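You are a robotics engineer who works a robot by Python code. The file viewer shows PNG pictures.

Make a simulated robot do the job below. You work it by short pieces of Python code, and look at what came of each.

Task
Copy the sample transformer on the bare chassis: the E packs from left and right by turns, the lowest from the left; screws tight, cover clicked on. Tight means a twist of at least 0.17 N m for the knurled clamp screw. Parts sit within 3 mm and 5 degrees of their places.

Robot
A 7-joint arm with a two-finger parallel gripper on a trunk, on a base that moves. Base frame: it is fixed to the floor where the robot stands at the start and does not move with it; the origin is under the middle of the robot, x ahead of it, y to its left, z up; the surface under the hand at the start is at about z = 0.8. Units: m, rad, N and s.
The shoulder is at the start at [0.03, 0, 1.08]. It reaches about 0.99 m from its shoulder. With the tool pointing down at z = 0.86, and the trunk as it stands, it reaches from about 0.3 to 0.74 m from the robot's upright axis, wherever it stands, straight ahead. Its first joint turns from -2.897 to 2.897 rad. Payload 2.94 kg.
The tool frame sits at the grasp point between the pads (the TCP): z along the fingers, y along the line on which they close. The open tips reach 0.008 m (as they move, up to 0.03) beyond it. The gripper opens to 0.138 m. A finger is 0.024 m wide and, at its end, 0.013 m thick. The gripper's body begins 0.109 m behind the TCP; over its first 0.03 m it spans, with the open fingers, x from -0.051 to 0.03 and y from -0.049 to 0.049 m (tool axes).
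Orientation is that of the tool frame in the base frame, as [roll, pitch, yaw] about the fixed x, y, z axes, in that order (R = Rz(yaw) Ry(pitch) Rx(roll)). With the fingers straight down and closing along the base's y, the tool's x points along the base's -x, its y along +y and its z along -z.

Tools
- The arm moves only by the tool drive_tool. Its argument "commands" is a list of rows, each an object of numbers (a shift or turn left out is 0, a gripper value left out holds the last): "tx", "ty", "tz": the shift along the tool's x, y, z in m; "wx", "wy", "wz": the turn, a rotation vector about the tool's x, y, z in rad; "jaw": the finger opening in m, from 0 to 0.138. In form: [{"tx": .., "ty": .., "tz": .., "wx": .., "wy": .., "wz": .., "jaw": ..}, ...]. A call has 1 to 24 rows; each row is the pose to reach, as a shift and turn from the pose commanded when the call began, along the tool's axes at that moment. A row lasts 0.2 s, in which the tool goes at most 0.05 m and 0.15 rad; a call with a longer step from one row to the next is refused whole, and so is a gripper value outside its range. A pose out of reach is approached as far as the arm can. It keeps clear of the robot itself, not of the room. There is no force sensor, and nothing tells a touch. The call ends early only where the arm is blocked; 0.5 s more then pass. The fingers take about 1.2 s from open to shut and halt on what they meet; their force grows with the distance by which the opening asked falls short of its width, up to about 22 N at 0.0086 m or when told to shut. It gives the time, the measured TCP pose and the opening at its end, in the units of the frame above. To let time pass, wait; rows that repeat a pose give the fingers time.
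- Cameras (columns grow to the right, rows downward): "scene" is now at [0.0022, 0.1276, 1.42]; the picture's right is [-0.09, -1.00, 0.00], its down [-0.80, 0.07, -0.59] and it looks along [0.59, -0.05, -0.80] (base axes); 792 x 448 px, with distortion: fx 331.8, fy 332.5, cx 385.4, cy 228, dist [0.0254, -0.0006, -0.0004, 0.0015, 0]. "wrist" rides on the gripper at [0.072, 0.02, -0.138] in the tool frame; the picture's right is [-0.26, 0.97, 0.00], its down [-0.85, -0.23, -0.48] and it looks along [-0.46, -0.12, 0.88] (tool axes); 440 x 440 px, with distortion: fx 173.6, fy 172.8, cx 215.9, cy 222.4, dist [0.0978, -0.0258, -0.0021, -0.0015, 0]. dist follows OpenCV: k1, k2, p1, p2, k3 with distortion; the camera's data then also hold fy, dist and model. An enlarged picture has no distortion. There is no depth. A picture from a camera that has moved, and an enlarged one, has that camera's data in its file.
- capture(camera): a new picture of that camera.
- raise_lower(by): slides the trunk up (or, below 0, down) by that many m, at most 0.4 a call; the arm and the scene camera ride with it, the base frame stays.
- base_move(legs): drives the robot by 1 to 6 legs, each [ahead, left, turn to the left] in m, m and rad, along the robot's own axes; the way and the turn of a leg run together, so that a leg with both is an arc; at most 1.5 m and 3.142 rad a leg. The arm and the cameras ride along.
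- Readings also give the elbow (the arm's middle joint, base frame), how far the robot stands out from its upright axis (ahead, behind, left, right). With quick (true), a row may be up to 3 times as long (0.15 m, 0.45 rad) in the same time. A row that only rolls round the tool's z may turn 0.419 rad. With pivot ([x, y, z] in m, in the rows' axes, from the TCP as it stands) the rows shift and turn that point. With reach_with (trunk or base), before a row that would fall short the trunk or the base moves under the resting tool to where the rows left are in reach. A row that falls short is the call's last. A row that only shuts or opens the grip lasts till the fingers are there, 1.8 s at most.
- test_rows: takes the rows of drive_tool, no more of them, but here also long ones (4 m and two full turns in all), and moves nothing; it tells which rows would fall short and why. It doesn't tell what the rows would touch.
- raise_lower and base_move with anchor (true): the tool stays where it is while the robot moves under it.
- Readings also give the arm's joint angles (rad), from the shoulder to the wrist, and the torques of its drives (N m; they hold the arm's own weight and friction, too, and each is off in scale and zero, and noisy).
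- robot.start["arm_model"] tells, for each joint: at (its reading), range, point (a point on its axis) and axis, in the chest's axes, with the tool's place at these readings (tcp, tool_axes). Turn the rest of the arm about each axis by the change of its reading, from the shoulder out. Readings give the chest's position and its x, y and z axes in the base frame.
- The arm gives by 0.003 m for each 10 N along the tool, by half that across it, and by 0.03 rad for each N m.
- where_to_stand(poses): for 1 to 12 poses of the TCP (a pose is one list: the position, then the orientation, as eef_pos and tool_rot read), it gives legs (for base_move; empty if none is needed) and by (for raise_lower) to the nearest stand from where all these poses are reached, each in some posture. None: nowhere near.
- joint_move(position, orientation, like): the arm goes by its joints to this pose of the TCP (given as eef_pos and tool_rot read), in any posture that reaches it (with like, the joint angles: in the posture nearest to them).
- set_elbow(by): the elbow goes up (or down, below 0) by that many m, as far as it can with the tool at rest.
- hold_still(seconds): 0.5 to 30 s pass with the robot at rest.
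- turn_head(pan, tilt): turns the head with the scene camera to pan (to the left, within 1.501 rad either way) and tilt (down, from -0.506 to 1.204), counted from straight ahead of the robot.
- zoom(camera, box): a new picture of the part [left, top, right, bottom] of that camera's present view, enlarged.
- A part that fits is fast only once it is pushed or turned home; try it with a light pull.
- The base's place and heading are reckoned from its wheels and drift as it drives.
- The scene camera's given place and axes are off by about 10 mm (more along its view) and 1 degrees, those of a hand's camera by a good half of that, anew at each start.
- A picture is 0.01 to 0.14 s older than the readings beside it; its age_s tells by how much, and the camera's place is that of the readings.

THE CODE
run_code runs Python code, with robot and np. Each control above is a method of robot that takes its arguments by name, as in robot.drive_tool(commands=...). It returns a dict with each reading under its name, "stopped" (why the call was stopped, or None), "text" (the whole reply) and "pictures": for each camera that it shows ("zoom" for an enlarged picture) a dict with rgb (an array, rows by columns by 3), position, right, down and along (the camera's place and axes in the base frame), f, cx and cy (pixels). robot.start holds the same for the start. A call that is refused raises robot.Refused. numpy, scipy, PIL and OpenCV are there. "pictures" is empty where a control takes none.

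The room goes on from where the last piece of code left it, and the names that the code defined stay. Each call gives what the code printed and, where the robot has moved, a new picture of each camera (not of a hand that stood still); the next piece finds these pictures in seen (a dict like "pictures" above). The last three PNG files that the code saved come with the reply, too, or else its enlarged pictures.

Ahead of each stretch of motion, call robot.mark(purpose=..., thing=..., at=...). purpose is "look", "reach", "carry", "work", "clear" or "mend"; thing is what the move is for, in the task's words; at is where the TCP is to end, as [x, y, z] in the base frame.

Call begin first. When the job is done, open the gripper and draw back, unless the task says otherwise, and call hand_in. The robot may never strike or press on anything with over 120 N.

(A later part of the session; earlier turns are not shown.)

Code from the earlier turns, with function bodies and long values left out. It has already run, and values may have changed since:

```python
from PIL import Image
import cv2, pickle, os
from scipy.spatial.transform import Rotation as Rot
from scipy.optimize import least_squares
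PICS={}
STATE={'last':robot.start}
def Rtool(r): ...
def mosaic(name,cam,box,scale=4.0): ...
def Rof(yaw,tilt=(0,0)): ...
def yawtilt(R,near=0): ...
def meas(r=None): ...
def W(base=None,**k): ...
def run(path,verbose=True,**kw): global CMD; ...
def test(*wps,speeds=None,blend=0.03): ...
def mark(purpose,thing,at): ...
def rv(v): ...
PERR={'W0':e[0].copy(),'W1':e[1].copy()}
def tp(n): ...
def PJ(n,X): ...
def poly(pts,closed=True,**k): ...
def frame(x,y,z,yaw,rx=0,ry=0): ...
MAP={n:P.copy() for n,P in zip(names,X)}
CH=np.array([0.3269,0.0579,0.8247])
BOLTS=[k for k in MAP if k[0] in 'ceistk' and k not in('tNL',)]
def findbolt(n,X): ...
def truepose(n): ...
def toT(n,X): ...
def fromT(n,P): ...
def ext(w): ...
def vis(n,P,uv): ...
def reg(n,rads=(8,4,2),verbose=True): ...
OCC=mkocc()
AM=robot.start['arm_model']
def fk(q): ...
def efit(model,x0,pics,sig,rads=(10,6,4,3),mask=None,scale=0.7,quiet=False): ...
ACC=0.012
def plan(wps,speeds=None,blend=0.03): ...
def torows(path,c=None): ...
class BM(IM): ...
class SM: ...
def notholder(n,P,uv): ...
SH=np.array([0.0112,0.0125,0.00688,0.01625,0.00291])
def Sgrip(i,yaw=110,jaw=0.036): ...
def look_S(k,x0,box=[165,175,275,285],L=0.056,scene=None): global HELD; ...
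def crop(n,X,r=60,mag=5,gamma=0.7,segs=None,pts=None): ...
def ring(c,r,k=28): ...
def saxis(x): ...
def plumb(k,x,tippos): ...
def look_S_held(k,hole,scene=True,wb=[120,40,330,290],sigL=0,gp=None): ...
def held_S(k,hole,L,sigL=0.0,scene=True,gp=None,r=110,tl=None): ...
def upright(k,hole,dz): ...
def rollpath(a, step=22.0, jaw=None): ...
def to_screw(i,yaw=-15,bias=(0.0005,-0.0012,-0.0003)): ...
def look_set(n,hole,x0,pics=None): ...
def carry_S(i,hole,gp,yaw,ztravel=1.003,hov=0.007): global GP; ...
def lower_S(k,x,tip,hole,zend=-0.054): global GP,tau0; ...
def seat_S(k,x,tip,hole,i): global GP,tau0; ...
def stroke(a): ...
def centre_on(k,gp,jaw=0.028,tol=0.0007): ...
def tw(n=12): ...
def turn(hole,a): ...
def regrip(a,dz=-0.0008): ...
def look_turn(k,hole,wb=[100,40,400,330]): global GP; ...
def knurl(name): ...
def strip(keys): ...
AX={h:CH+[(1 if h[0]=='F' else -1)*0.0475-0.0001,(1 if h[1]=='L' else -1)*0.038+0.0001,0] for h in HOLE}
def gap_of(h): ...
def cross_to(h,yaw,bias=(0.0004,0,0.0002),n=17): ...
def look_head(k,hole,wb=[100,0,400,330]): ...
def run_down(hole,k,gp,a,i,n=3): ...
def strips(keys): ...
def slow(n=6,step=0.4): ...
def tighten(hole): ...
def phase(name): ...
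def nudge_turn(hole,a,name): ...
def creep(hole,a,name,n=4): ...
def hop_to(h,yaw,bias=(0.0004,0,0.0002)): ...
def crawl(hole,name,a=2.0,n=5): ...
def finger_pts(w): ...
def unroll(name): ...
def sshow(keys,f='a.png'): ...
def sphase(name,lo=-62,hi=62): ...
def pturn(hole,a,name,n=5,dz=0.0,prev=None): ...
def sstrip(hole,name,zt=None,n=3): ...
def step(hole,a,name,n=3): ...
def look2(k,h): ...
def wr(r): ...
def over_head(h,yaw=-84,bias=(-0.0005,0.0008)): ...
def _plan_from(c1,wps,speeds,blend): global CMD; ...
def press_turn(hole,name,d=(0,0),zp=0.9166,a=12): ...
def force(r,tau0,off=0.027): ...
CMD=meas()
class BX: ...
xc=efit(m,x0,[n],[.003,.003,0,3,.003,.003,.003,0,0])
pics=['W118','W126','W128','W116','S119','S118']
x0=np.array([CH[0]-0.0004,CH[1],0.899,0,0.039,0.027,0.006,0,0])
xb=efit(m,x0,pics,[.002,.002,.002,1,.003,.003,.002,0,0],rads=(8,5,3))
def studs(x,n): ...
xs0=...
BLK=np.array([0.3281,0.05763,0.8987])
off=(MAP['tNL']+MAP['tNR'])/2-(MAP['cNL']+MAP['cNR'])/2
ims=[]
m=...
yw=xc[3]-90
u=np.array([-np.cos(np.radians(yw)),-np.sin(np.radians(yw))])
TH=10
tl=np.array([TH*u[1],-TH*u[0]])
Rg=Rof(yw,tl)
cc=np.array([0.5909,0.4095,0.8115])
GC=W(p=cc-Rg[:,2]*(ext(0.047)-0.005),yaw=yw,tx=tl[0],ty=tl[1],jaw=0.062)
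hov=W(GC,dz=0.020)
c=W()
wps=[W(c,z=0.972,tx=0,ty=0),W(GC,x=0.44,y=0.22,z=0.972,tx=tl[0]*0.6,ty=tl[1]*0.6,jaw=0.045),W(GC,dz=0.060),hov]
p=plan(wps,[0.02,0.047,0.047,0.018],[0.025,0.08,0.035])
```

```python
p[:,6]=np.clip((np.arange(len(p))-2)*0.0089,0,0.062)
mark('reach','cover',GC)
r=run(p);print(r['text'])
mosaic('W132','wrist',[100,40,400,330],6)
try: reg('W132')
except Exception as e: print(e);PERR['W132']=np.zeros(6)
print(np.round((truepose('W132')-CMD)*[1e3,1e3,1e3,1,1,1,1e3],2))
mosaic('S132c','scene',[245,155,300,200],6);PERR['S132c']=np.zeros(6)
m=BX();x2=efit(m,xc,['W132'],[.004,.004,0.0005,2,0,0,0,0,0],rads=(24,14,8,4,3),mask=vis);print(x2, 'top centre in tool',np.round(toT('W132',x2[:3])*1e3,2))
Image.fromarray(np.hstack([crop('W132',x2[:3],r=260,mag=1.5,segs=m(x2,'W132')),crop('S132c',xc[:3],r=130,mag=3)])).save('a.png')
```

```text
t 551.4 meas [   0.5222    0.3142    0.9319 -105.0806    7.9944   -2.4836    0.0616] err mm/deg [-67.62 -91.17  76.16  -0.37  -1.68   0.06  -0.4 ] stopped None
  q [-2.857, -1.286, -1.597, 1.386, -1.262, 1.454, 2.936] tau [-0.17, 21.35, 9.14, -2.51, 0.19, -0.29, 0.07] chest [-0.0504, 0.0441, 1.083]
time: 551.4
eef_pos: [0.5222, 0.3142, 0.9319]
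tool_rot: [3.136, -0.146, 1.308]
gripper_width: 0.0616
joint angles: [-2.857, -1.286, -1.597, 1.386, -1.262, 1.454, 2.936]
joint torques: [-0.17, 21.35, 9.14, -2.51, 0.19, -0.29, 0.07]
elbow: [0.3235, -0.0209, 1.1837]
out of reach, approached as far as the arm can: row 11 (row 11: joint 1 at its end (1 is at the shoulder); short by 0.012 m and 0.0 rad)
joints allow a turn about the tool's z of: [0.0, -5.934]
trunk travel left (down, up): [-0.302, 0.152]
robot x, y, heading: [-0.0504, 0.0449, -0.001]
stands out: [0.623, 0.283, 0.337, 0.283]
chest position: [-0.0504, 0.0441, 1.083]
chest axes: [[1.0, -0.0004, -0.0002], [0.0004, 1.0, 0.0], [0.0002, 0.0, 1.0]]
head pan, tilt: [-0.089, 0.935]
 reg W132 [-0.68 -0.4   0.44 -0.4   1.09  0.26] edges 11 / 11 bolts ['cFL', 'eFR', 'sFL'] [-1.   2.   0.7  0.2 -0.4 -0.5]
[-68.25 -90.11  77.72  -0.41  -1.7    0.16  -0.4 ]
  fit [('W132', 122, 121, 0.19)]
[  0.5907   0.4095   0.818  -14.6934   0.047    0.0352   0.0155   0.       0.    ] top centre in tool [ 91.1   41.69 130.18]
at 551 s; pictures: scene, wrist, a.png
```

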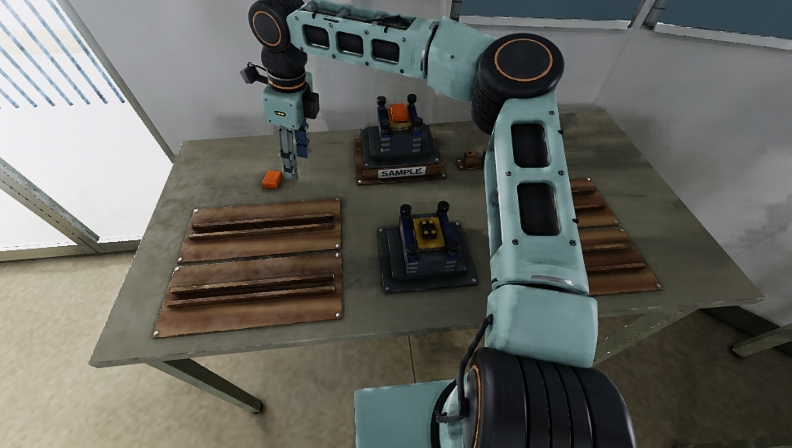

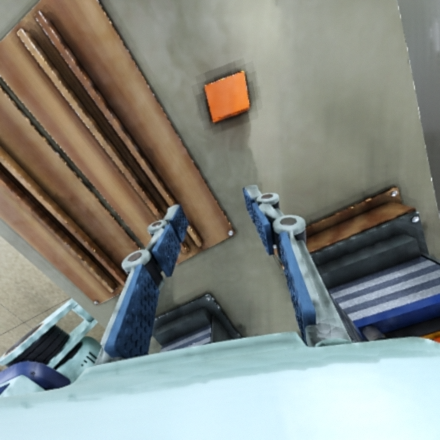

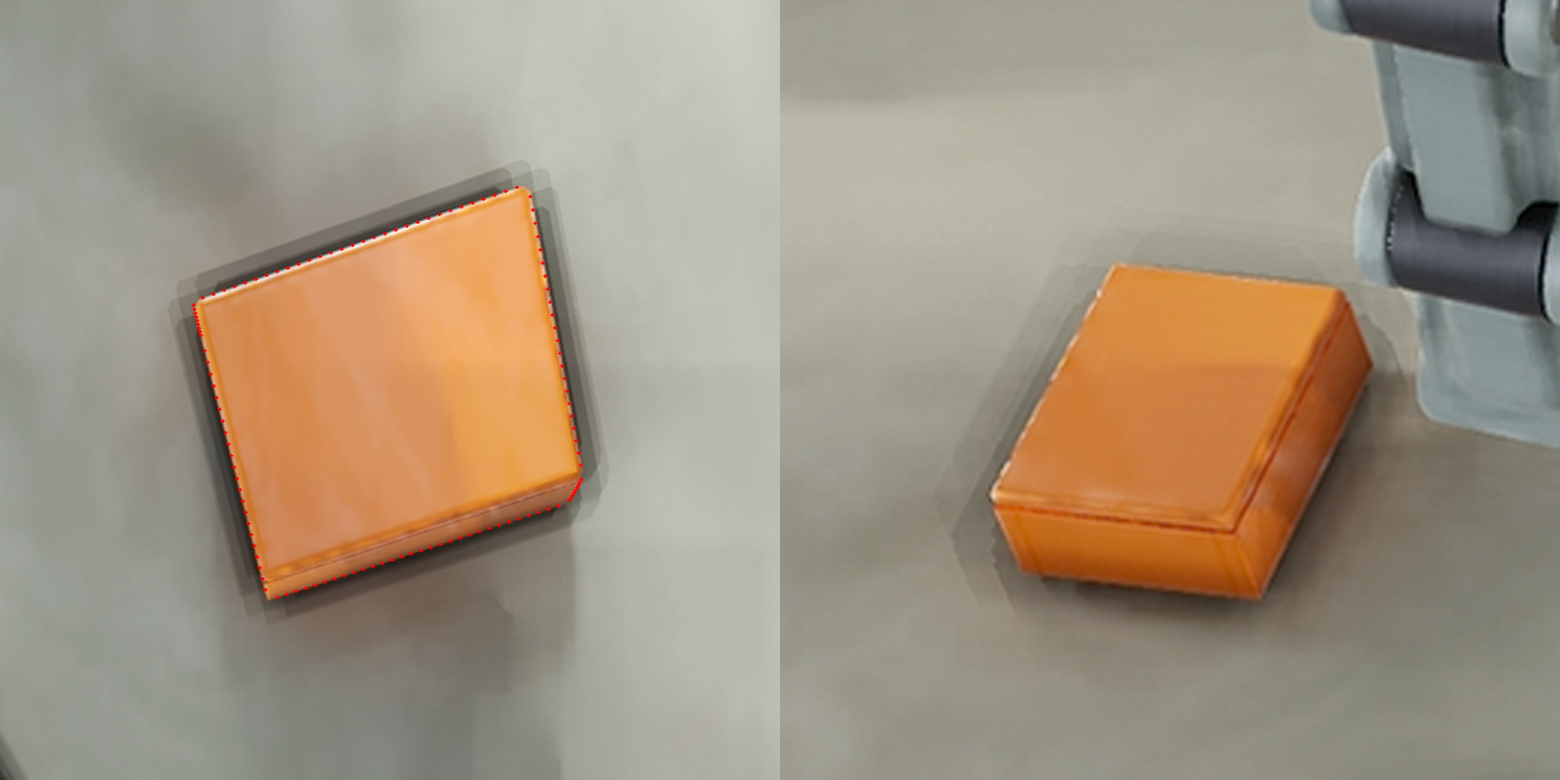

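```python
print(robot.test_rows(commands=[{'tx':0.0}])['text'])
for d in(0.002,0.005,0.012): print(d,robot.test_rows(commands=[{'tx':d}])['text'])
CMD=meas();CMD[6]=0.062
yw=xc[3];u=np.array([np.cos(np.radians(yw)),np.sin(np.radians(yw))]);TH=10
tl=np.array([TH*u[1],-TH*u[0]]);Rg=Rof(yw,tl);print(u,tl,Rg[:,2])
GC=W(p=cc-Rg[:,2]*(ext(0.035)-0.005),yaw=yw,tx=tl[0],ty=tl[1],jaw=0.050);print(GC)
hov=W(GC,dz=0.020);c=W()
wps=[W(c,dx=0.012,dy=0.008,dyaw=40,tx=4,ty=-6),W(GC,dz=0.055,dyaw=-8),hov]
p=plan(wps,[0.03,0.03,0.014],[0.03,0.03]);p[:,6]=0.062;p[6:,6]=0.056;p[7:,6]=0.050
print(np.round(p,4));print(robot.test_rows(commands=torows(p))['text'])
test(*wps,GC,speeds=[0.03,0.03,0.014,0.01])
print(robot.where_to_stand(poses=[[*GC[:3],*__import__('scipy.spatial.transform',fromlist=['Rotation']).Rotation.from_matrix(Rg).as_euler('xyz')]])['text'])
```

```text
every row is in reach
0.002 every row is in reach
0.005 would fall short: row 1 (row 1: joint 1 at its end (1 is at the shoulder); short by 0.005 m and 0.0 rad; another posture of the arm reaches the last pose; with reach_with the robot looks for a place from which the rows are in reach)
0.012 would fall short: row 1 (row 1: joint 1 at its end (1 is at the shoulder); short by 0.012 m and 0.0 rad; another posture of the arm reaches the last pose; with reach_with the robot looks for a place from which the rows are in reach)
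[ 0.9672 -0.2539] [-2.5388 -9.6723] [ 0.168  -0.0441 -0.9848]
[  0.5867   0.4106   0.8359 -14.7075  -2.5388  -9.6723   0.05  ]
[[   0.5226    0.3145    0.9319 -103.6954    7.856    -2.6054    0.062 ]
 [   0.5237    0.3152    0.9319 -100.1578    7.5028   -2.9164    0.062 ]
 [   0.5254    0.3163    0.9319  -94.4506    6.9329   -3.4181    0.062 ]
 [   0.5277    0.3179    0.9319  -86.8148    6.1704   -4.0894    0.062 ]
 [   0.5303    0.32      0.9316  -78.8782    5.3617   -4.7867    0.062 ]
 [   0.534     0.3242    0.9303  -70.9478    4.4933   -5.4821    0.062 ]
 [   0.5392    0.3314    0.9274  -63.0269    3.5403   -6.1747    0.056 ]
 [   0.5466    0.3431    0.9222  -55.1222    2.4587   -6.863     0.05  ]
 [   0.5563    0.3594    0.9146  -47.236     1.2463   -7.5465    0.05  ]
 [   0.5661    0.3759    0.907   -39.3505    0.0294   -8.2299    0.05  ]
 [   0.5758    0.3922    0.8992  -31.4631   -1.1782   -8.9082    0.05  ]
 [   0.5836    0.4053    0.8884  -24.112    -2.1483   -9.453     0.05  ]
 [   0.5867    0.4106    0.8743  -18.9215   -2.5375   -9.6716    0.05  ]
 [   0.5867    0.4106    0.8613  -15.9325   -2.5388   -9.6723    0.05  ]
 [   0.5867    0.4106    0.8559  -14.7075   -2.5388   -9.6723    0.05  ]]
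would fall short: row 3, 4, 5, 6, 7, 8, 9, 10, 11, 12, 13, 14, 15 (row 3: joint 1 at its end (1 is at the shoulder); short by 0.003 m and 0.105 rad; another posture of the arm reaches the last pose; with reach_with the robot looks for a place from which the rows are in reach)
17 rows: would fall short: row 3, 4, 5, 6, 7, 8, 9, 10, 11, 12, 13, 14, 15, 16, 17 (row 3: joint 1 at its end (1 is at the shoulder); short by 0.003 m and 0.105 rad; another posture of the arm reaches the last pose; with reach_with the robot looks for a place from which the rows are in reach)
legs: [[0.075, 0.075, 0.0]]
by: 0.0
at 551 s; pictures: scene, wrist
```

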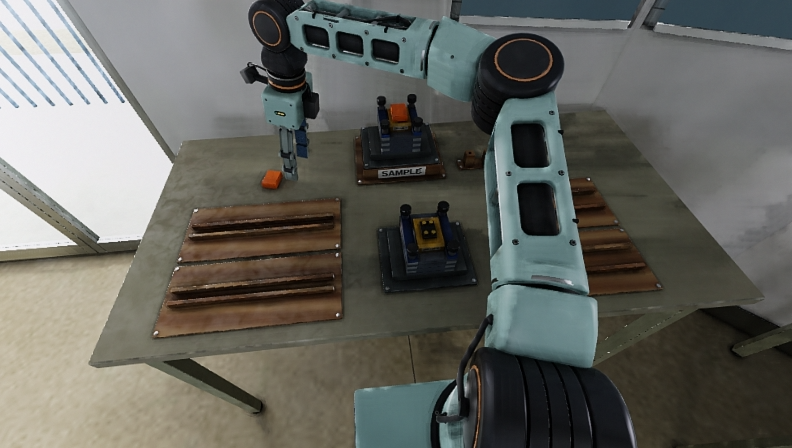

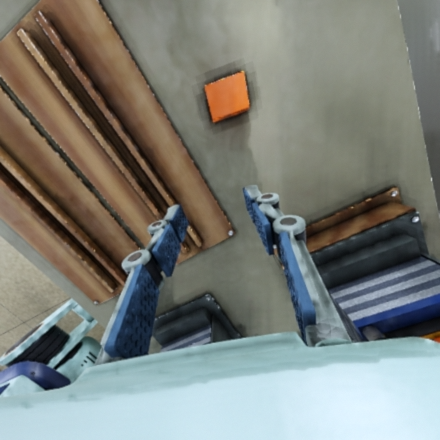

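```python
mosaic('S132f','scene',[0,0,792,448],1);PERR['S132f']=np.zeros(6)
r=robot.capture(camera='scene');q=r['pictures']['scene']
def ray(u,v,z):
    K=np.array([[331.8,0,385.4],[0,332.5,228],[0,0,1]]);a=cv2.undistortPoints(np.array([[[u,v]]],float),K,np.array([0.0254,-0.0006,-0.0004,0.0015,0]))[0,0]
    d=np.array(q['right'])*a[0]+np.array(q['down'])*a[1]+np.array(q['along']);P=np.array(q['position']);return P+d*(z-P[2])/d[2]
print('near-left foot',ray(258,410,0),'right foot',ray(738,352,0),'table edge',ray(90,358,0.8),ray(400,331,0.8),'base corner',ray(356,390,0.25))
a=robot.zoom(camera='scene',box=[60,250,660,448])['pictures']['zoom']['rgb'];Image.fromarray(a).resize((1584,int(1584*a.shape[0]/a.shape[1])),Image.LANCZOS).save('a.png')
```

```text
near-left foot [0.1935 0.6329 0.    ] right foot [ 0.2449 -1.2948  0.    ] table edge [0.1713 0.6813 0.8   ] [0.1671 0.1246 0.8   ] base corner [0.1791 0.2466 0.25  ]
at 551 s; pictures: a.png
```

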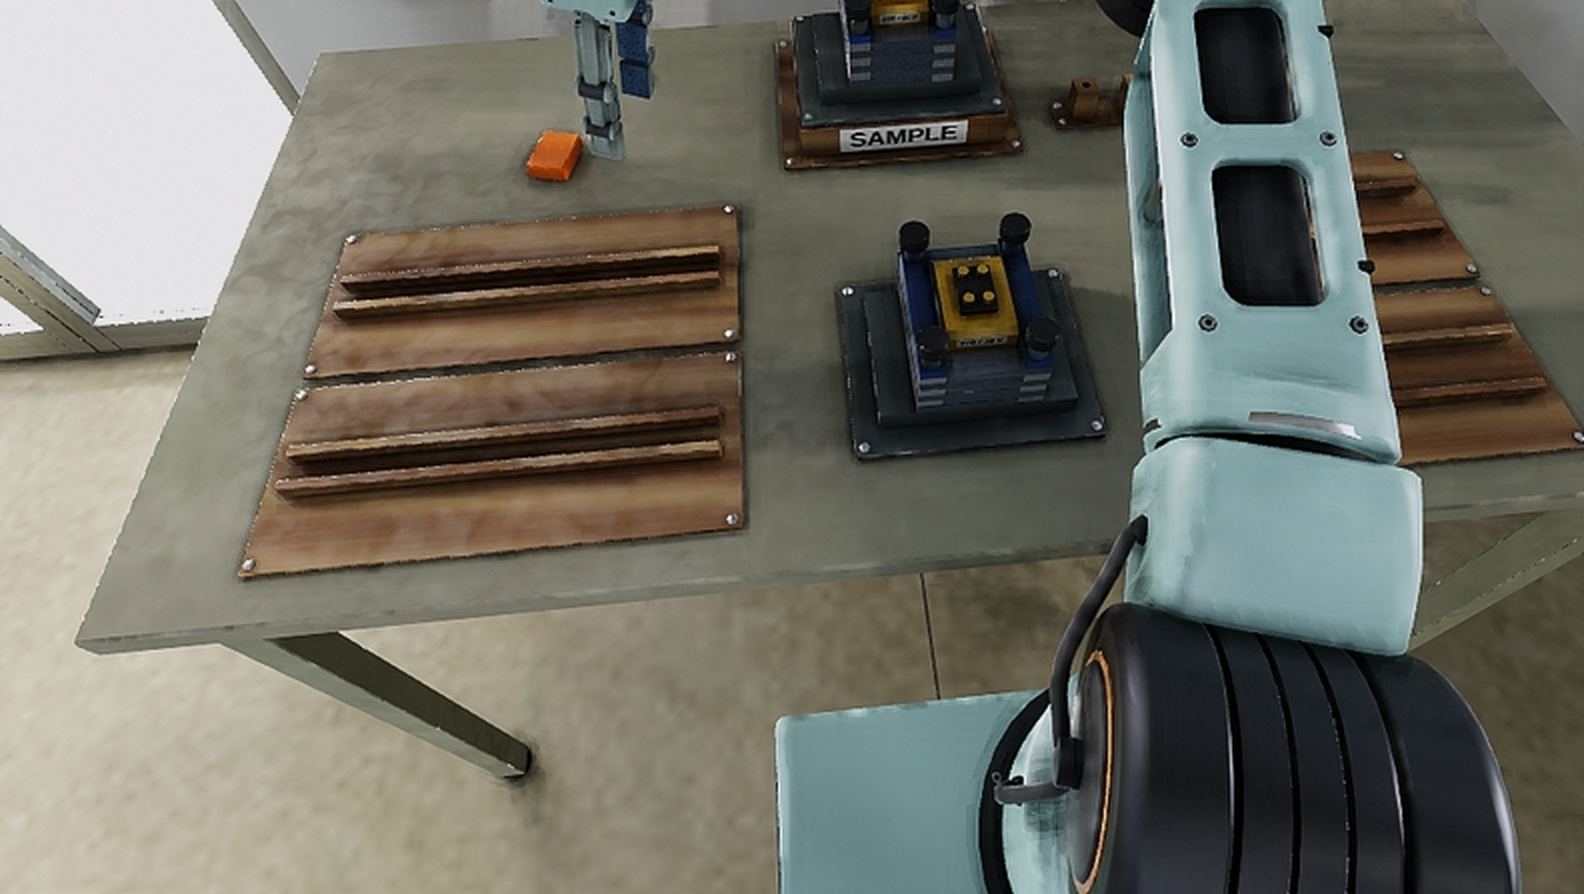

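```python
mark('reach','cover',[0.5907,0.4095,0.836])
r=robot.base_move(legs=[[0.04,0.07,0.32]],anchor=True);STATE['last']=r;print(r['text'])
CMD=meas();CMD[6]=0.062;print(CMD)
mosaic('W133','wrist',[100,40,400,330],6);PERR['W133']=np.zeros(6)
m=BX();x2=efit(m,xc,['W133'],[.006,.006,0.0,2,0,0,0,0,0],rads=(40,24,14,8,4,3));print(x2)
Image.fromarray(crop('W133',x2[:3],r=260,mag=1.5,segs=m(x2,'W133'))).save('a.png')
```

```text
time: 554.7
eef_pos: [0.5245, 0.3105, 0.9323]
tool_rot: [3.137, -0.144, 1.297]
gripper_width: 0.0616
joint angles: [-2.283, -1.274, -1.546, 1.63, -1.25, 1.435, 2.932]
joint torques: [-0.92, 18.93, 9.67, -3.18, 0.19, -0.16, 0.01]
elbow: [0.3195, -0.0227, 1.1897]
trunk travel left (down, up): [-0.304, 0.15]
robot x, y, heading: [-0.0176, 0.1168, 0.313]
stands out: [0.641, 0.283, 0.283, 0.31]
chest position: [-0.0206, 0.1167, 1.0832]
chest axes: [[0.9516, 0.3074, 0.0], [-0.3074, 0.9516, 0.0001], [0.0, -0.0001, 1.0]]
head pan, tilt: [-0.089, 0.935]
[   0.5245    0.3105    0.9323 -105.7064    7.8718   -2.4851    0.062 ]
  fit [('W133', 122, 82, 0.65)]
[  0.5939   0.4042   0.816  -15.4451   0.047    0.0352   0.0155   0.       0.    ]
at 555 s; pictures: scene, wrist, a.png
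```

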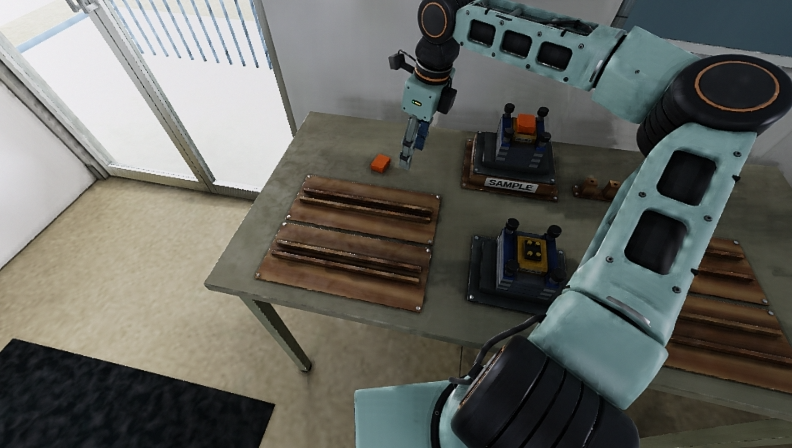

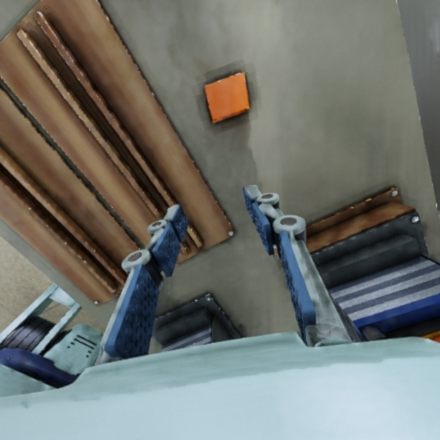

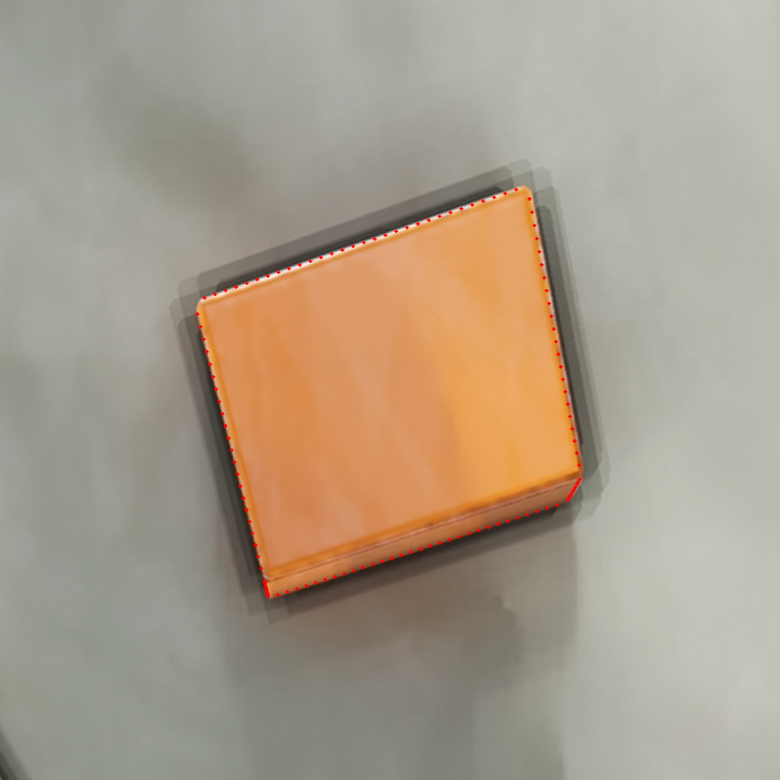

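```python
print(BOLTS)
ODO=dict(R=np.eye(3),t=np.zeros(3))
def set_odo(yawdeg,p_odo,p_map):
    R=rv([0,0,np.radians(yawdeg)]);ODO['R']=R;ODO['t']=np.array(p_map)-R@np.array(p_odo)
set_odo(0.63,[0.5245,0.3105,0.9323],[0.5222,0.3142,0.9323])
def keep(name,p,cam):
    q=dict(p);q['cam']=cam;r=STATE['last'];R,t=ODO['R'],ODO['t']
    q['position']=R@np.array(p['position'])+t
    for k in('right','down','along'): q[k]=R@np.array(p[k])
    q['tcp']=R@np.array(r['eef_pos'])+t;q['R']=R@Rtool(r);q['jaw']=r['gripper_width'];PICS[name]=q;return q
def meas(r=None):
    r=r or STATE['last'];y,t=yawtilt(ODO['R']@Rtool(r),CMD[3]);return np.array([*(ODO['R']@np.array(r['eef_pos'])+ODO['t']),y,*t,r['gripper_width']])
mosaic('S133','scene',[240,120,600,320],4);PERR['S133']=np.zeros(6)
for k in BOLTS:
    b=findbolt('S133',MAP[k])
    if b: print(k,np.round(b[1]-PJ('S133',MAP[k])[0],1),round(b[2],1))
im=PICS['S133']['rgb'].copy()
for k in BOLTS:
    q_=PJ('S133',MAP[k])[0];cv2.circle(im,(int(q_[0]),int(q_[1])),9,(255,0,0),1)
Image.fromarray(im).save('a.png')
```

```text
['cFL', 'cFR', 'cNL', 'cNR', 'eFR', 'eFR2', 'eNR', 'sNL', 'sNR', 'sFL', 'tNR', 'tFL', 'i1', 'i2', 'i3', 'i4', 'i5', 'i6', 'i7', 'k1', 'k2', 'k3', 'eNR2', 'eFL2', 'eNL', 'eNL2', 'i8']
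cFL [4.8 1.9] 8.1
cFR [5.  0.7] 8.4
cNL [5.7 2.7] 9.1
eFR [2.9 1.4] 7.3
eFR2 [3.9 1.9] 8.1
eNR [4.2 2.1] 8.3
sNL [2.7 1. ] 7.1
sNR [3.6 0.3] 7.4
tNR [ 5.  -0.6] 7.6
k1 [3.  0.1] 7.2
k2 [3.  0.4] 7.3
eNR2 [5.5 3.2] 9.3
eFL2 [1.5 2.9] 7.6
eNL [2.4 2.2] 7.7
eNL2 [2.6 4.1] 8.6
at 555 s; pictures: a.png
```

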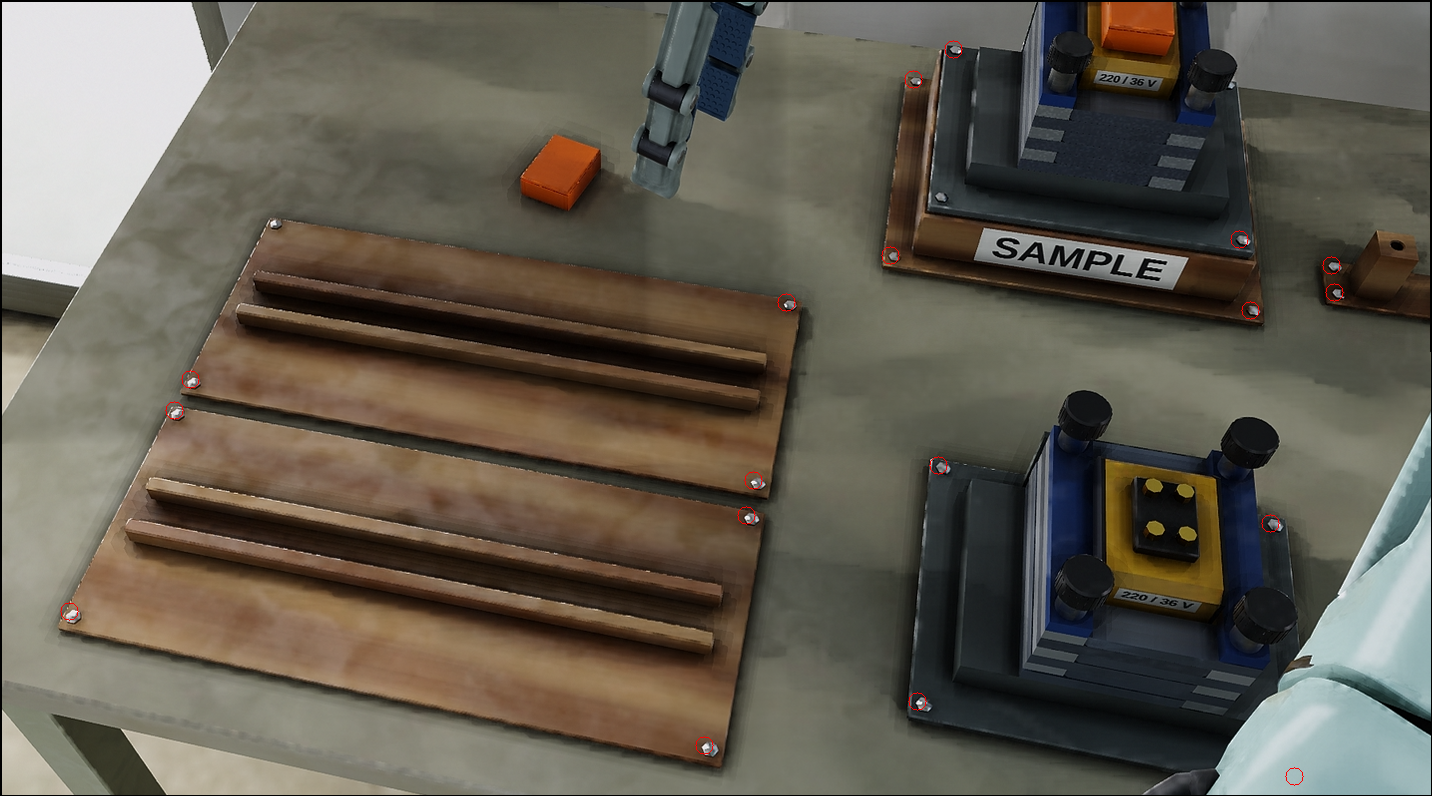

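```python
n='S133';bl=[(k,findbolt(n,MAP[k])) for k in BOLTS];bl=[(k,b[1]) for k,b in bl if b]
C0=np.array(PICS[n]['position'])
def rs(y):
    PERR[n]=np.array([y[0],y[1],y[3],y[4],y[5],y[2]]);return np.concatenate([PJ(n,MAP[k])[0]-b for k,b in bl]+[y[3:]/[0.0005,0.001,0.001]*0.5])
so=least_squares(rs,np.zeros(6),x_scale=1e-3,loss='soft_l1',f_scale=0.5);y=so.x;print(y*1e3,np.abs(rs(y)).mean())
dR=rv([0,0,y[2]]);R0,t0=ODO['R'].copy(),ODO['t'].copy()
ODO['R']=dR@R0;ODO['t']=dR@(t0-C0)+C0+np.array([y[0],y[1],0])
print(np.degrees(np.arctan2(ODO['R'][1,0],ODO['R'][0,0])),ODO['t'])
CMD=meas();CMD[6]=0.062;print(CMD)
mosaic('W133','wrist',[100,40,400,330],6);reg('W133')
m=BX();x2=efit(m,xc,['W133'],[.006,.006,0.0,2,0,0,0,0,0],rads=(24,14,8,4,3));print(x2)
yw=-104.7
GC=W(p=np.array([x2[0],x2[1],0.8055+ext(0.047)]),yaw=yw,tx=0,ty=0,jaw=0.062);hov=W(GC,dz=0.022);print(GC)
wps=[W(GC,dz=0.062),hov]
p=plan(wps,[0.035,0.016],[0.035]);print(np.round(p,4));print(robot.test_rows(commands=torows(np.vstack([p,GC])))['text'])
```

```text
[ 1.5459  3.9817 -3.0426 -0.3894 -0.5003  0.501 ] 0.26125814153110555
0.4556698332041449 [ 0.002   0.0018 -0.    ]
[   0.524     0.3164    0.9323 -105.2507    7.8913   -2.4224    0.062 ]
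 reg W133 [-1.34 -0.66  0.41 -0.47  1.4  -0.02] edges 11 / 11 bolts ['cFL', 'eFR', 'sFL'] [-0.5  1.   0.3  0.3 -1.3 -0.3]
  fit [('W133', 122, 69, 0.51)]
[  0.5911   0.4099   0.816  -14.7967   0.047    0.0352   0.0155   0.       0.    ]
[   0.5911    0.4099    0.8351 -104.7       0.        0.        0.062 ]
[[   0.5277    0.3216    0.9303 -105.22      7.4515   -2.2874    0.062 ]
 [   0.5374    0.3351    0.9253 -105.1408    6.3171   -1.9391    0.062 ]
 [   0.553     0.3568    0.9171 -105.0128    4.483    -1.3761    0.062 ]
 [   0.5714    0.3825    0.9075 -104.8618    2.319    -0.7119    0.062 ]
 [   0.5863    0.4032    0.8946 -104.7397    0.5687   -0.1746    0.062 ]
 [   0.5911    0.4099    0.8775 -104.7       0.0004   -0.0001    0.062 ]
 [   0.5911    0.4099    0.8631 -104.7       0.        0.        0.062 ]
 [   0.5911    0.4099    0.8571 -104.7       0.        0.        0.062 ]]
every row is in reach
at 555 s; pictures: scene, wrist, 3066_zoom.png, 3067_zoom.png, 3068_zoom.png
```

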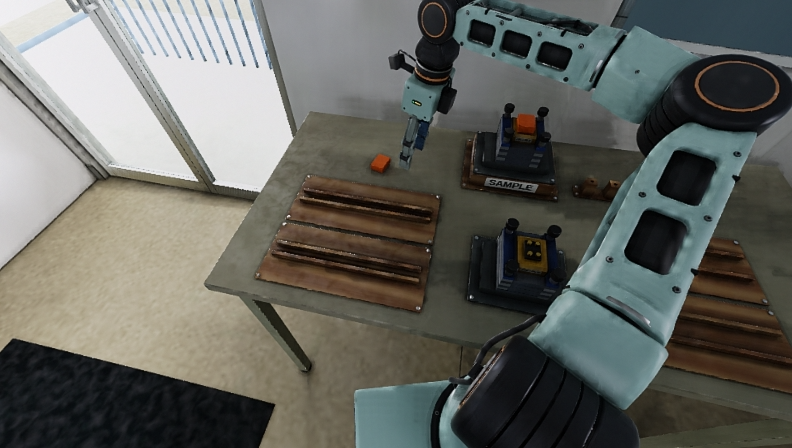

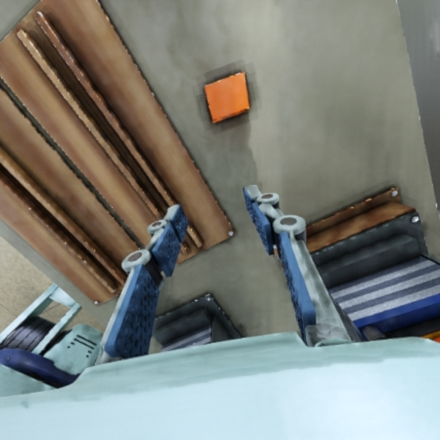

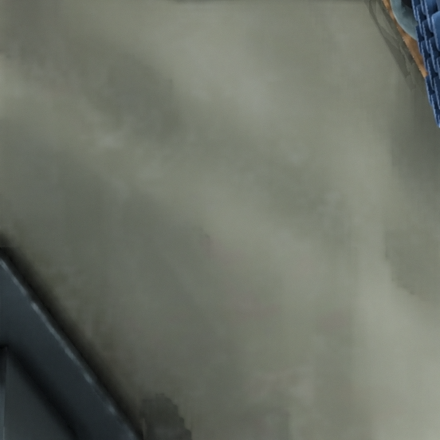

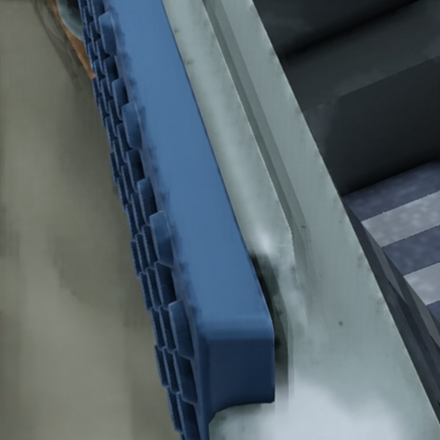

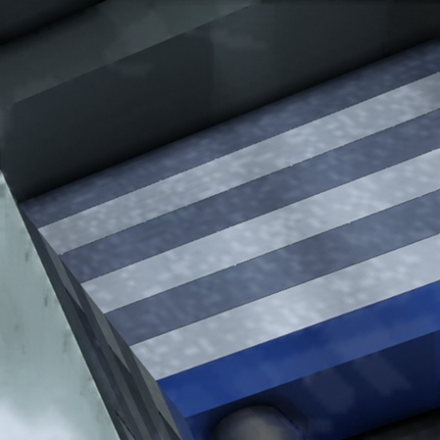

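```python
r=STATE['last'];Cx=np.array(r['chest axes']).T;Cp=np.array(r['chest position'])
P,R,_,_=fk(r['joint angles']);print(Cp+Cx@P,r['eef_pos']);print(np.round(AM['range'],3).tolist())
def ikfam(v,q0,q3s):
    Pt=Cx.T@(ODO['R'].T@(v[:3]-ODO['t'])-Cp);Rt=Cx.T@ODO['R'].T@Rof(v[3],v[4:6]);q=np.array(q0,float)
    for q3 in q3s:
        def f(z):
            P,R,_,_=fk(z);return np.r_[(P-Pt)*5,Rot.from_matrix(R@Rt.T).as_rotvec(),z[2]-q3]
        q=least_squares(f,q).x;print(np.round(q,2),round(np.abs(f(q)).max(),4))
for y_ in(-104.7,-14.7):
    q0=np.array(r['joint angles']);q0[6]-=np.radians(y_+104.7);print(y_);ikfam(W(GC,yaw=y_),q0,[-1.2,-1.5,-1.8,-2.1,-2.4])
```

```text
[0.5233 0.3083 0.9324] [0.5245, 0.3105, 0.9323]
[[-2.862, 2.862], [-1.466, 2.059], [-2.566, 2.566], [0.035, 2.566], [-2.862, 2.862], [-2.007, 2.007], [-3.002, 3.002]]
-104.7
[-2.79 -1.73 -1.2   1.06 -1.9   1.8   2.78] 0.0
[-2.75 -1.57 -1.5   1.06 -1.6   1.63  2.82] 0.0
[-2.77 -1.4  -1.8   1.06 -1.31  1.46  2.8 ] 0.0
[-2.83 -1.25 -2.1   1.06 -1.01  1.31  2.73] 0.0
[-2.93 -1.13 -2.4   1.06 -0.72  1.19  2.62] 0.0
-14.7
[-2.79 -1.73 -1.2   1.06 -1.9   1.8   1.21] 0.0
[-2.75 -1.57 -1.5   1.06 -1.6   1.63  1.25] 0.0
[-2.77 -1.4  -1.8   1.06 -1.31  1.46  1.22] 0.0
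[-2.83 -1.25 -2.1   1.06 -1.01  1.31  1.16] 0.0
[-2.93 -1.13 -2.4   1.06 -0.72  1.19  1.05] 0.0
at 555 s; pictures: none, as the robot has not moved
```

```python
_run0=run
def run(path,verbose=True,**kw):
    r=_run0(path,verbose,**kw)
    if 'out of reach' in r['text']: print(r['text']);raise RuntimeError('fell short')
    return r
mark('reach','cover',GC)
r=run(p)
mosaic('W134','wrist',[100,40,400,330],6);PERR['W134']=np.zeros(6)
try: reg('W134')
except Exception as e: print(e);PERR['W134']=np.zeros(6)
print(np.round((truepose('W134')-CMD)*[1e3,1e3,1e3,1,1,1,1e3],2))
m=BX();x3=efit(m,x2,['W134'],[.004,.004,0.001,2,0,0,0,0,0],rads=(24,14,8,4,3),mask=vis);print(x3, 'top centre in tool',np.round(toT('W134',x3[:3])*1e3,2))
mosaic('S134c','scene',[340,130,420,185],6);PERR['S134c']=np.zeros(6)
Image.fromarray(np.hstack([crop('W134',x3[:3],r=260,mag=1.5,segs=m(x3,'W134')),crop('S134c',xc[:3]+[0,0,0.01],r=130,mag=3)])).save('a.png')
```

```text
t 556.7 meas [   0.5891    0.4101    0.8562 -104.6588   -0.2712    0.0951    0.0616] err mm/deg [-2.    0.19 -0.91  0.04 -0.27  0.1  -0.4 ] stopped None
  q [-2.779, -1.304, -1.904, 1.066, -1.175, 1.424, 2.775] tau [-0.14, 24.35, 7.83, -3.47, 0.05, -0.05, 0.08] chest [-0.0206, 0.1168, 1.0833]
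 reg W134 [-1.11 -0.22 -0.22  0.21  0.64 -0.55] edges 0 / 0 bolts ['eFR', 'sFL'] [ 0.   2.2 -0.8 -0. ]
[-3.16  0.05  0.03  0.02 -0.21  0.12 -0.4 ]
  fit [('W134', 121, 120, 0.23)]
[  0.5915   0.4104   0.8175 -14.8441   0.047    0.0352   0.0155   0.       0.    ] top centre in tool [ 1.48  3.36 39.63]
at 557 s; pictures: scene, wrist, a.png
```

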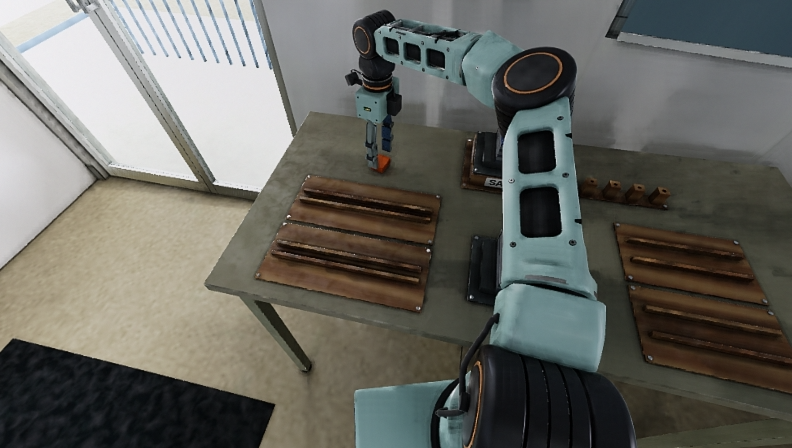

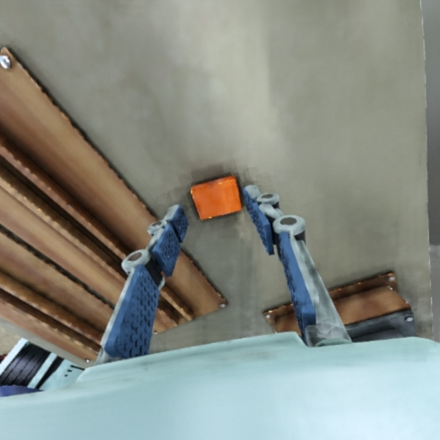

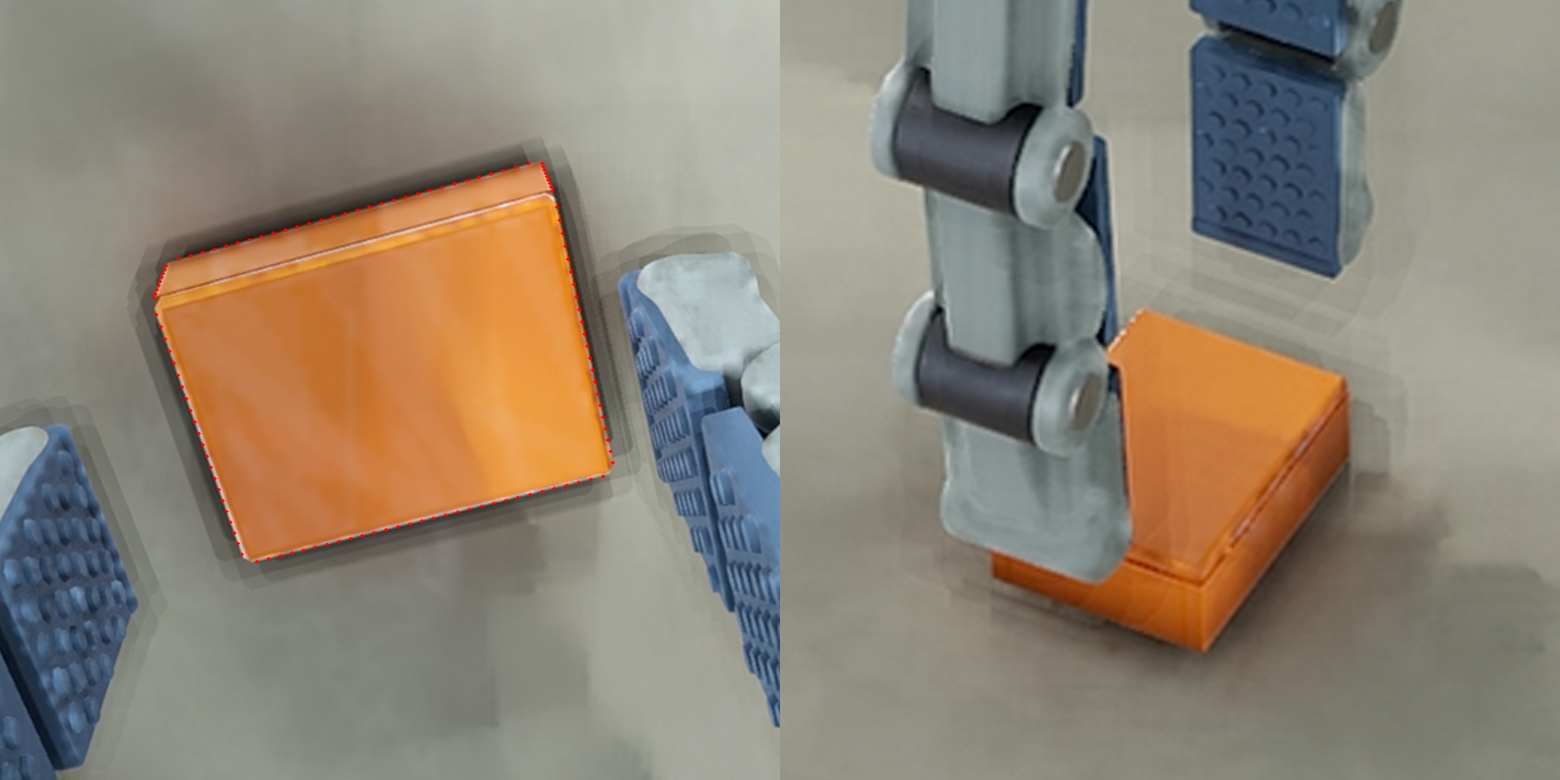

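```python
T,R=tp('W134');d=R@np.array([0.0013,0.0033,0]);c=W()
g=W(dx=d[0],dy=d[1],dz=-0.0205,dtx=0.2,dty=-0.1,dyaw=-0.15)
mark('reach','cover',g)
run([W(c,dx=d[0]*0.7,dy=d[1]*0.7,dz=-0.004),W(g,dz=0.009),W(g,dz=0.002,jaw=0.056),W(g,jaw=0.056)],verbose=False)
r=run([W(jaw=0.0)])
mosaic('W135','wrist',[100,40,400,330],6);PERR['W135']=PERR['W134'].copy()
m=BX();x4=efit(m,x3,['W135'],[.003,.003,0.001,2,0,0,0,1,1],rads=(14,8,4,3),mask=vis);print(x4, 'top centre in tool',np.round(toT('W135',x4[:3])*1e3,2))
mosaic('S135c','scene',[340,130,420,185],6);PERR['S135c']=np.zeros(6)
Image.fromarray(np.hstack([crop('W135',x4[:3],r=260,mag=1.5,segs=m(x4,'W135')),crop('S135c',xc[:3]+[0,0,0.01],r=130,mag=3)])).save('a.png')
```

```text
t 558.8 meas [   0.5934    0.4102    0.8382 -104.7735    0.0583   -0.2283    0.0469] err mm/deg [-1.22 -0.19  1.59  0.08 -0.14 -0.13 46.9 ] stopped None
  q [-2.793, -1.3, -1.977, 1.061, -1.129, 1.363, 2.756] tau [-0.48, 24.08, 7.31, -4.19, 0.04, 0.03, 0.05] chest [-0.0193, 0.1172, 1.0818]
  fit [('W135', 90, 90, 0.16)]
[  0.5921   0.4107   0.8178 -14.7089   0.047    0.0352   0.0155  -0.068    0.3019] top centre in tool [ 0.27  0.14 20.23]
at 559 s; pictures: scene, wrist, a.png
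```

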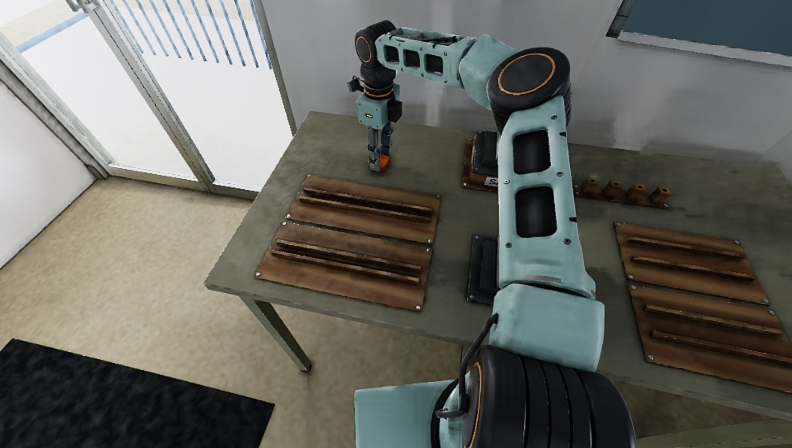

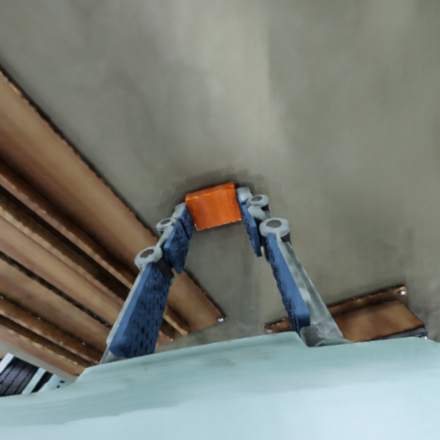

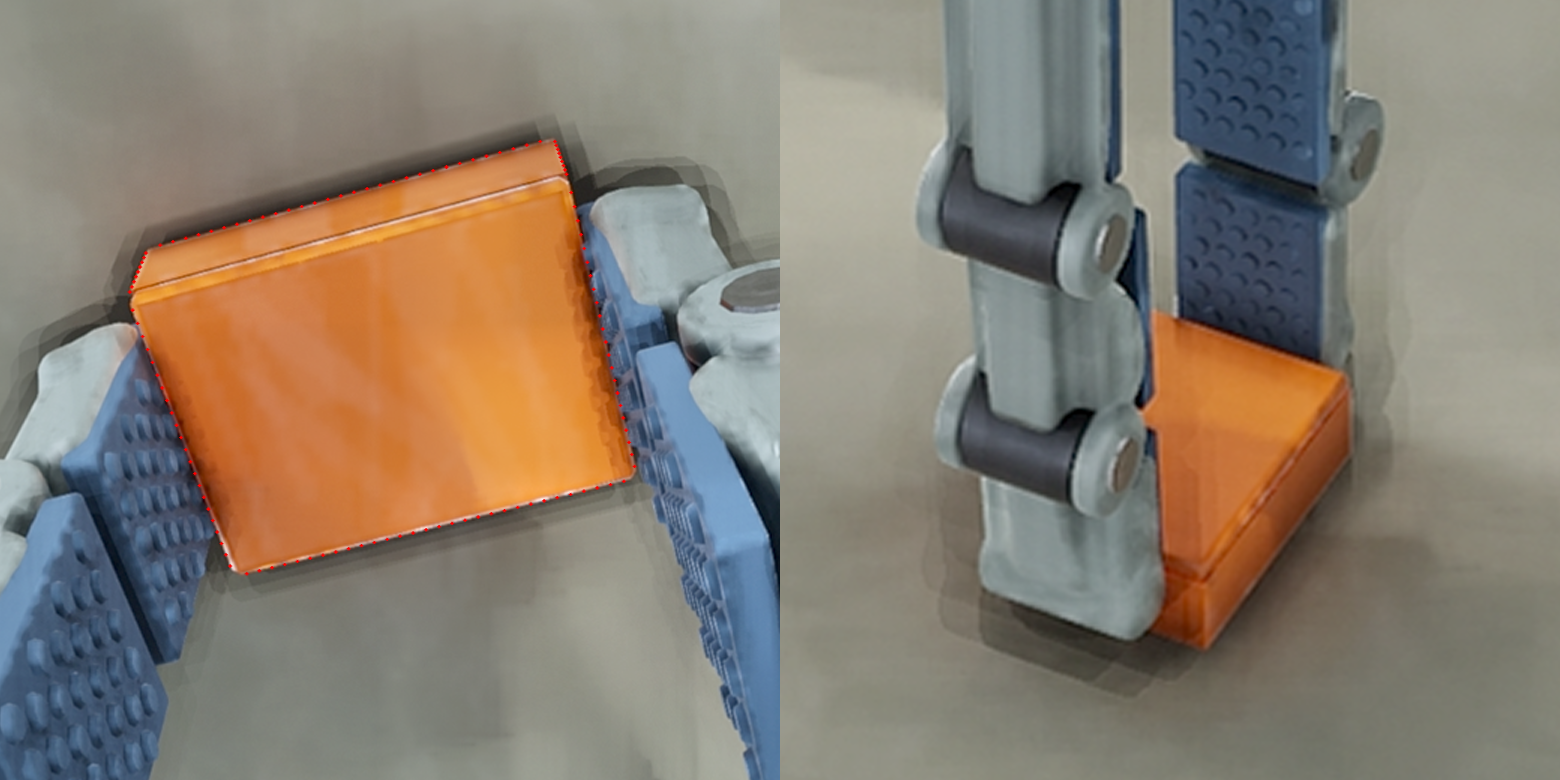

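```python
c=W();hov=W(p=[BLK[0]-0.0003,BLK[1]-0.0003,0.9445],yaw=-90,tx=0,ty=0)
wps=[W(c,dz=0.05,dx=-0.004,dy=-0.006),W(hov,dx=0.10,dy=0.135,z=0.978,yaw=-95),W(hov,z=0.978),hov]
p=plan(wps,[0.025,0.045,0.04,0.012],[0.04,0.07,0.025]);print(np.round(p,4));print(robot.test_rows(commands=torows(p))['text'])
mark('carry','cover',W(hov,z=0.928))
r=run(p)
def look_cover(k,x0=None):
    n='W'+k;mosaic(n,'wrist',[100,40,400,330],6);reg(n);print(' true-cmd',np.round((truepose(n)-CMD)*[1e3,1e3,1e3,1,1,1,1e3],2))
    s='S'+k;mosaic(s,'scene',[460,200,590,320],6);reg(s)
    if x0 is None: x0=np.array([*fromT(n,[0.0003,0.0001,0.0204]),truepose(n)[3]+90,*xc[4:7],0,0])
    m=BX();x=efit(m,x0,[n],[.002,.002,0.002,1,0,0,0,1,1],rads=(12,8,4,3),mask=vis_c);print(' cover top rel. home mm',np.round((x[:3]-[BLK[0],BLK[1],0.9075])*1e3,2),'yaw,rx,ry',np.round(x[[3,7,8]],2),'in tool',np.round(toT(n,x[:3])*1e3,2))
    Image.fromarray(np.hstack([crop(n,x[:3],r=300,mag=1.3,segs=m(x,n)),crop(s,x[:3]-[0,0,0.008],r=130,mag=3,segs=m(x,s))])).save('a.png');return x
print(OCC)
```

```text
[[   0.5941    0.4096    0.8432 -104.85      0.2      -0.1       0.    ]
 [   0.5927    0.4074    0.8616 -104.85      0.2      -0.1       0.    ]
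 [   0.5832    0.3948    0.8866 -104.3796    0.1904   -0.0952    0.    ]
 [   0.5602    0.3647    0.9037 -103.0086    0.1626   -0.0813    0.    ]
 [   0.5344    0.3311    0.9182 -101.4471    0.1309   -0.0655    0.    ]
 [   0.5086    0.2975    0.9327  -99.8857    0.0992   -0.0496    0.    ]
 [   0.4828    0.2639    0.9472  -98.3242    0.0675   -0.0337    0.    ]
 [   0.457     0.2303    0.9612  -96.7719    0.0368   -0.0184    0.    ]
 [   0.4314    0.1967    0.9712  -95.3096    0.0149   -0.0075    0.    ]
 [   0.4066    0.1635    0.9766  -93.9631    0.003    -0.0015    0.    ]
 [   0.3825    0.1312    0.978   -92.7345    0.        0.        0.    ]
 [   0.3588    0.0992    0.978   -91.5496    0.        0.        0.    ]
 [   0.3369    0.0697    0.9772  -90.4568    0.        0.        0.    ]
 [   0.3279    0.0574    0.9631  -90.0026    0.        0.        0.    ]
 [   0.3278    0.0573    0.9511  -90.        0.        0.        0.    ]
 [   0.3278    0.0573    0.9445  -90.        0.        0.        0.    ]]
every row is in reach
t 562.4 meas [  0.3268   0.0573   0.9447 -89.8763  -0.1143  -0.1488   0.0469] err mm/deg [-0.97  0.01  0.2   0.12 -0.11 -0.15 46.9 ] stopped None
  q [-1.326, -1.021, -1.37, 2.307, -1.033, 1.344, 2.377] tau [-0.27, 10.97, 7.31, -4.67, 0.05, -0.03, 0.08] chest [-0.0211, 0.1161, 1.0837]
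[([np.float64(0.2910172220052936), np.float64(0.36481722200529365)], [np.float64(0.029636350797376938), np.float64(0.08563635079737694)], [0.8, np.float64(0.8930372198289833)]), ([np.float64(0.3062172220052936), np.float64(0.35021722200529365)], [np.float64(0.04263635079737694), np.float64(0.07263635079737693)], [0.8, np.float64(0.9040372198289833)]), ([np.float64(0.3862172220052936), np.float64(0.39071722200529363)], [np.float64(0.010636350797376938), np.float64(0.10463635079737693)], [0.8, np.float64(0.8655372198289834)])]
at 562 s; pictures: scene, wrist
```

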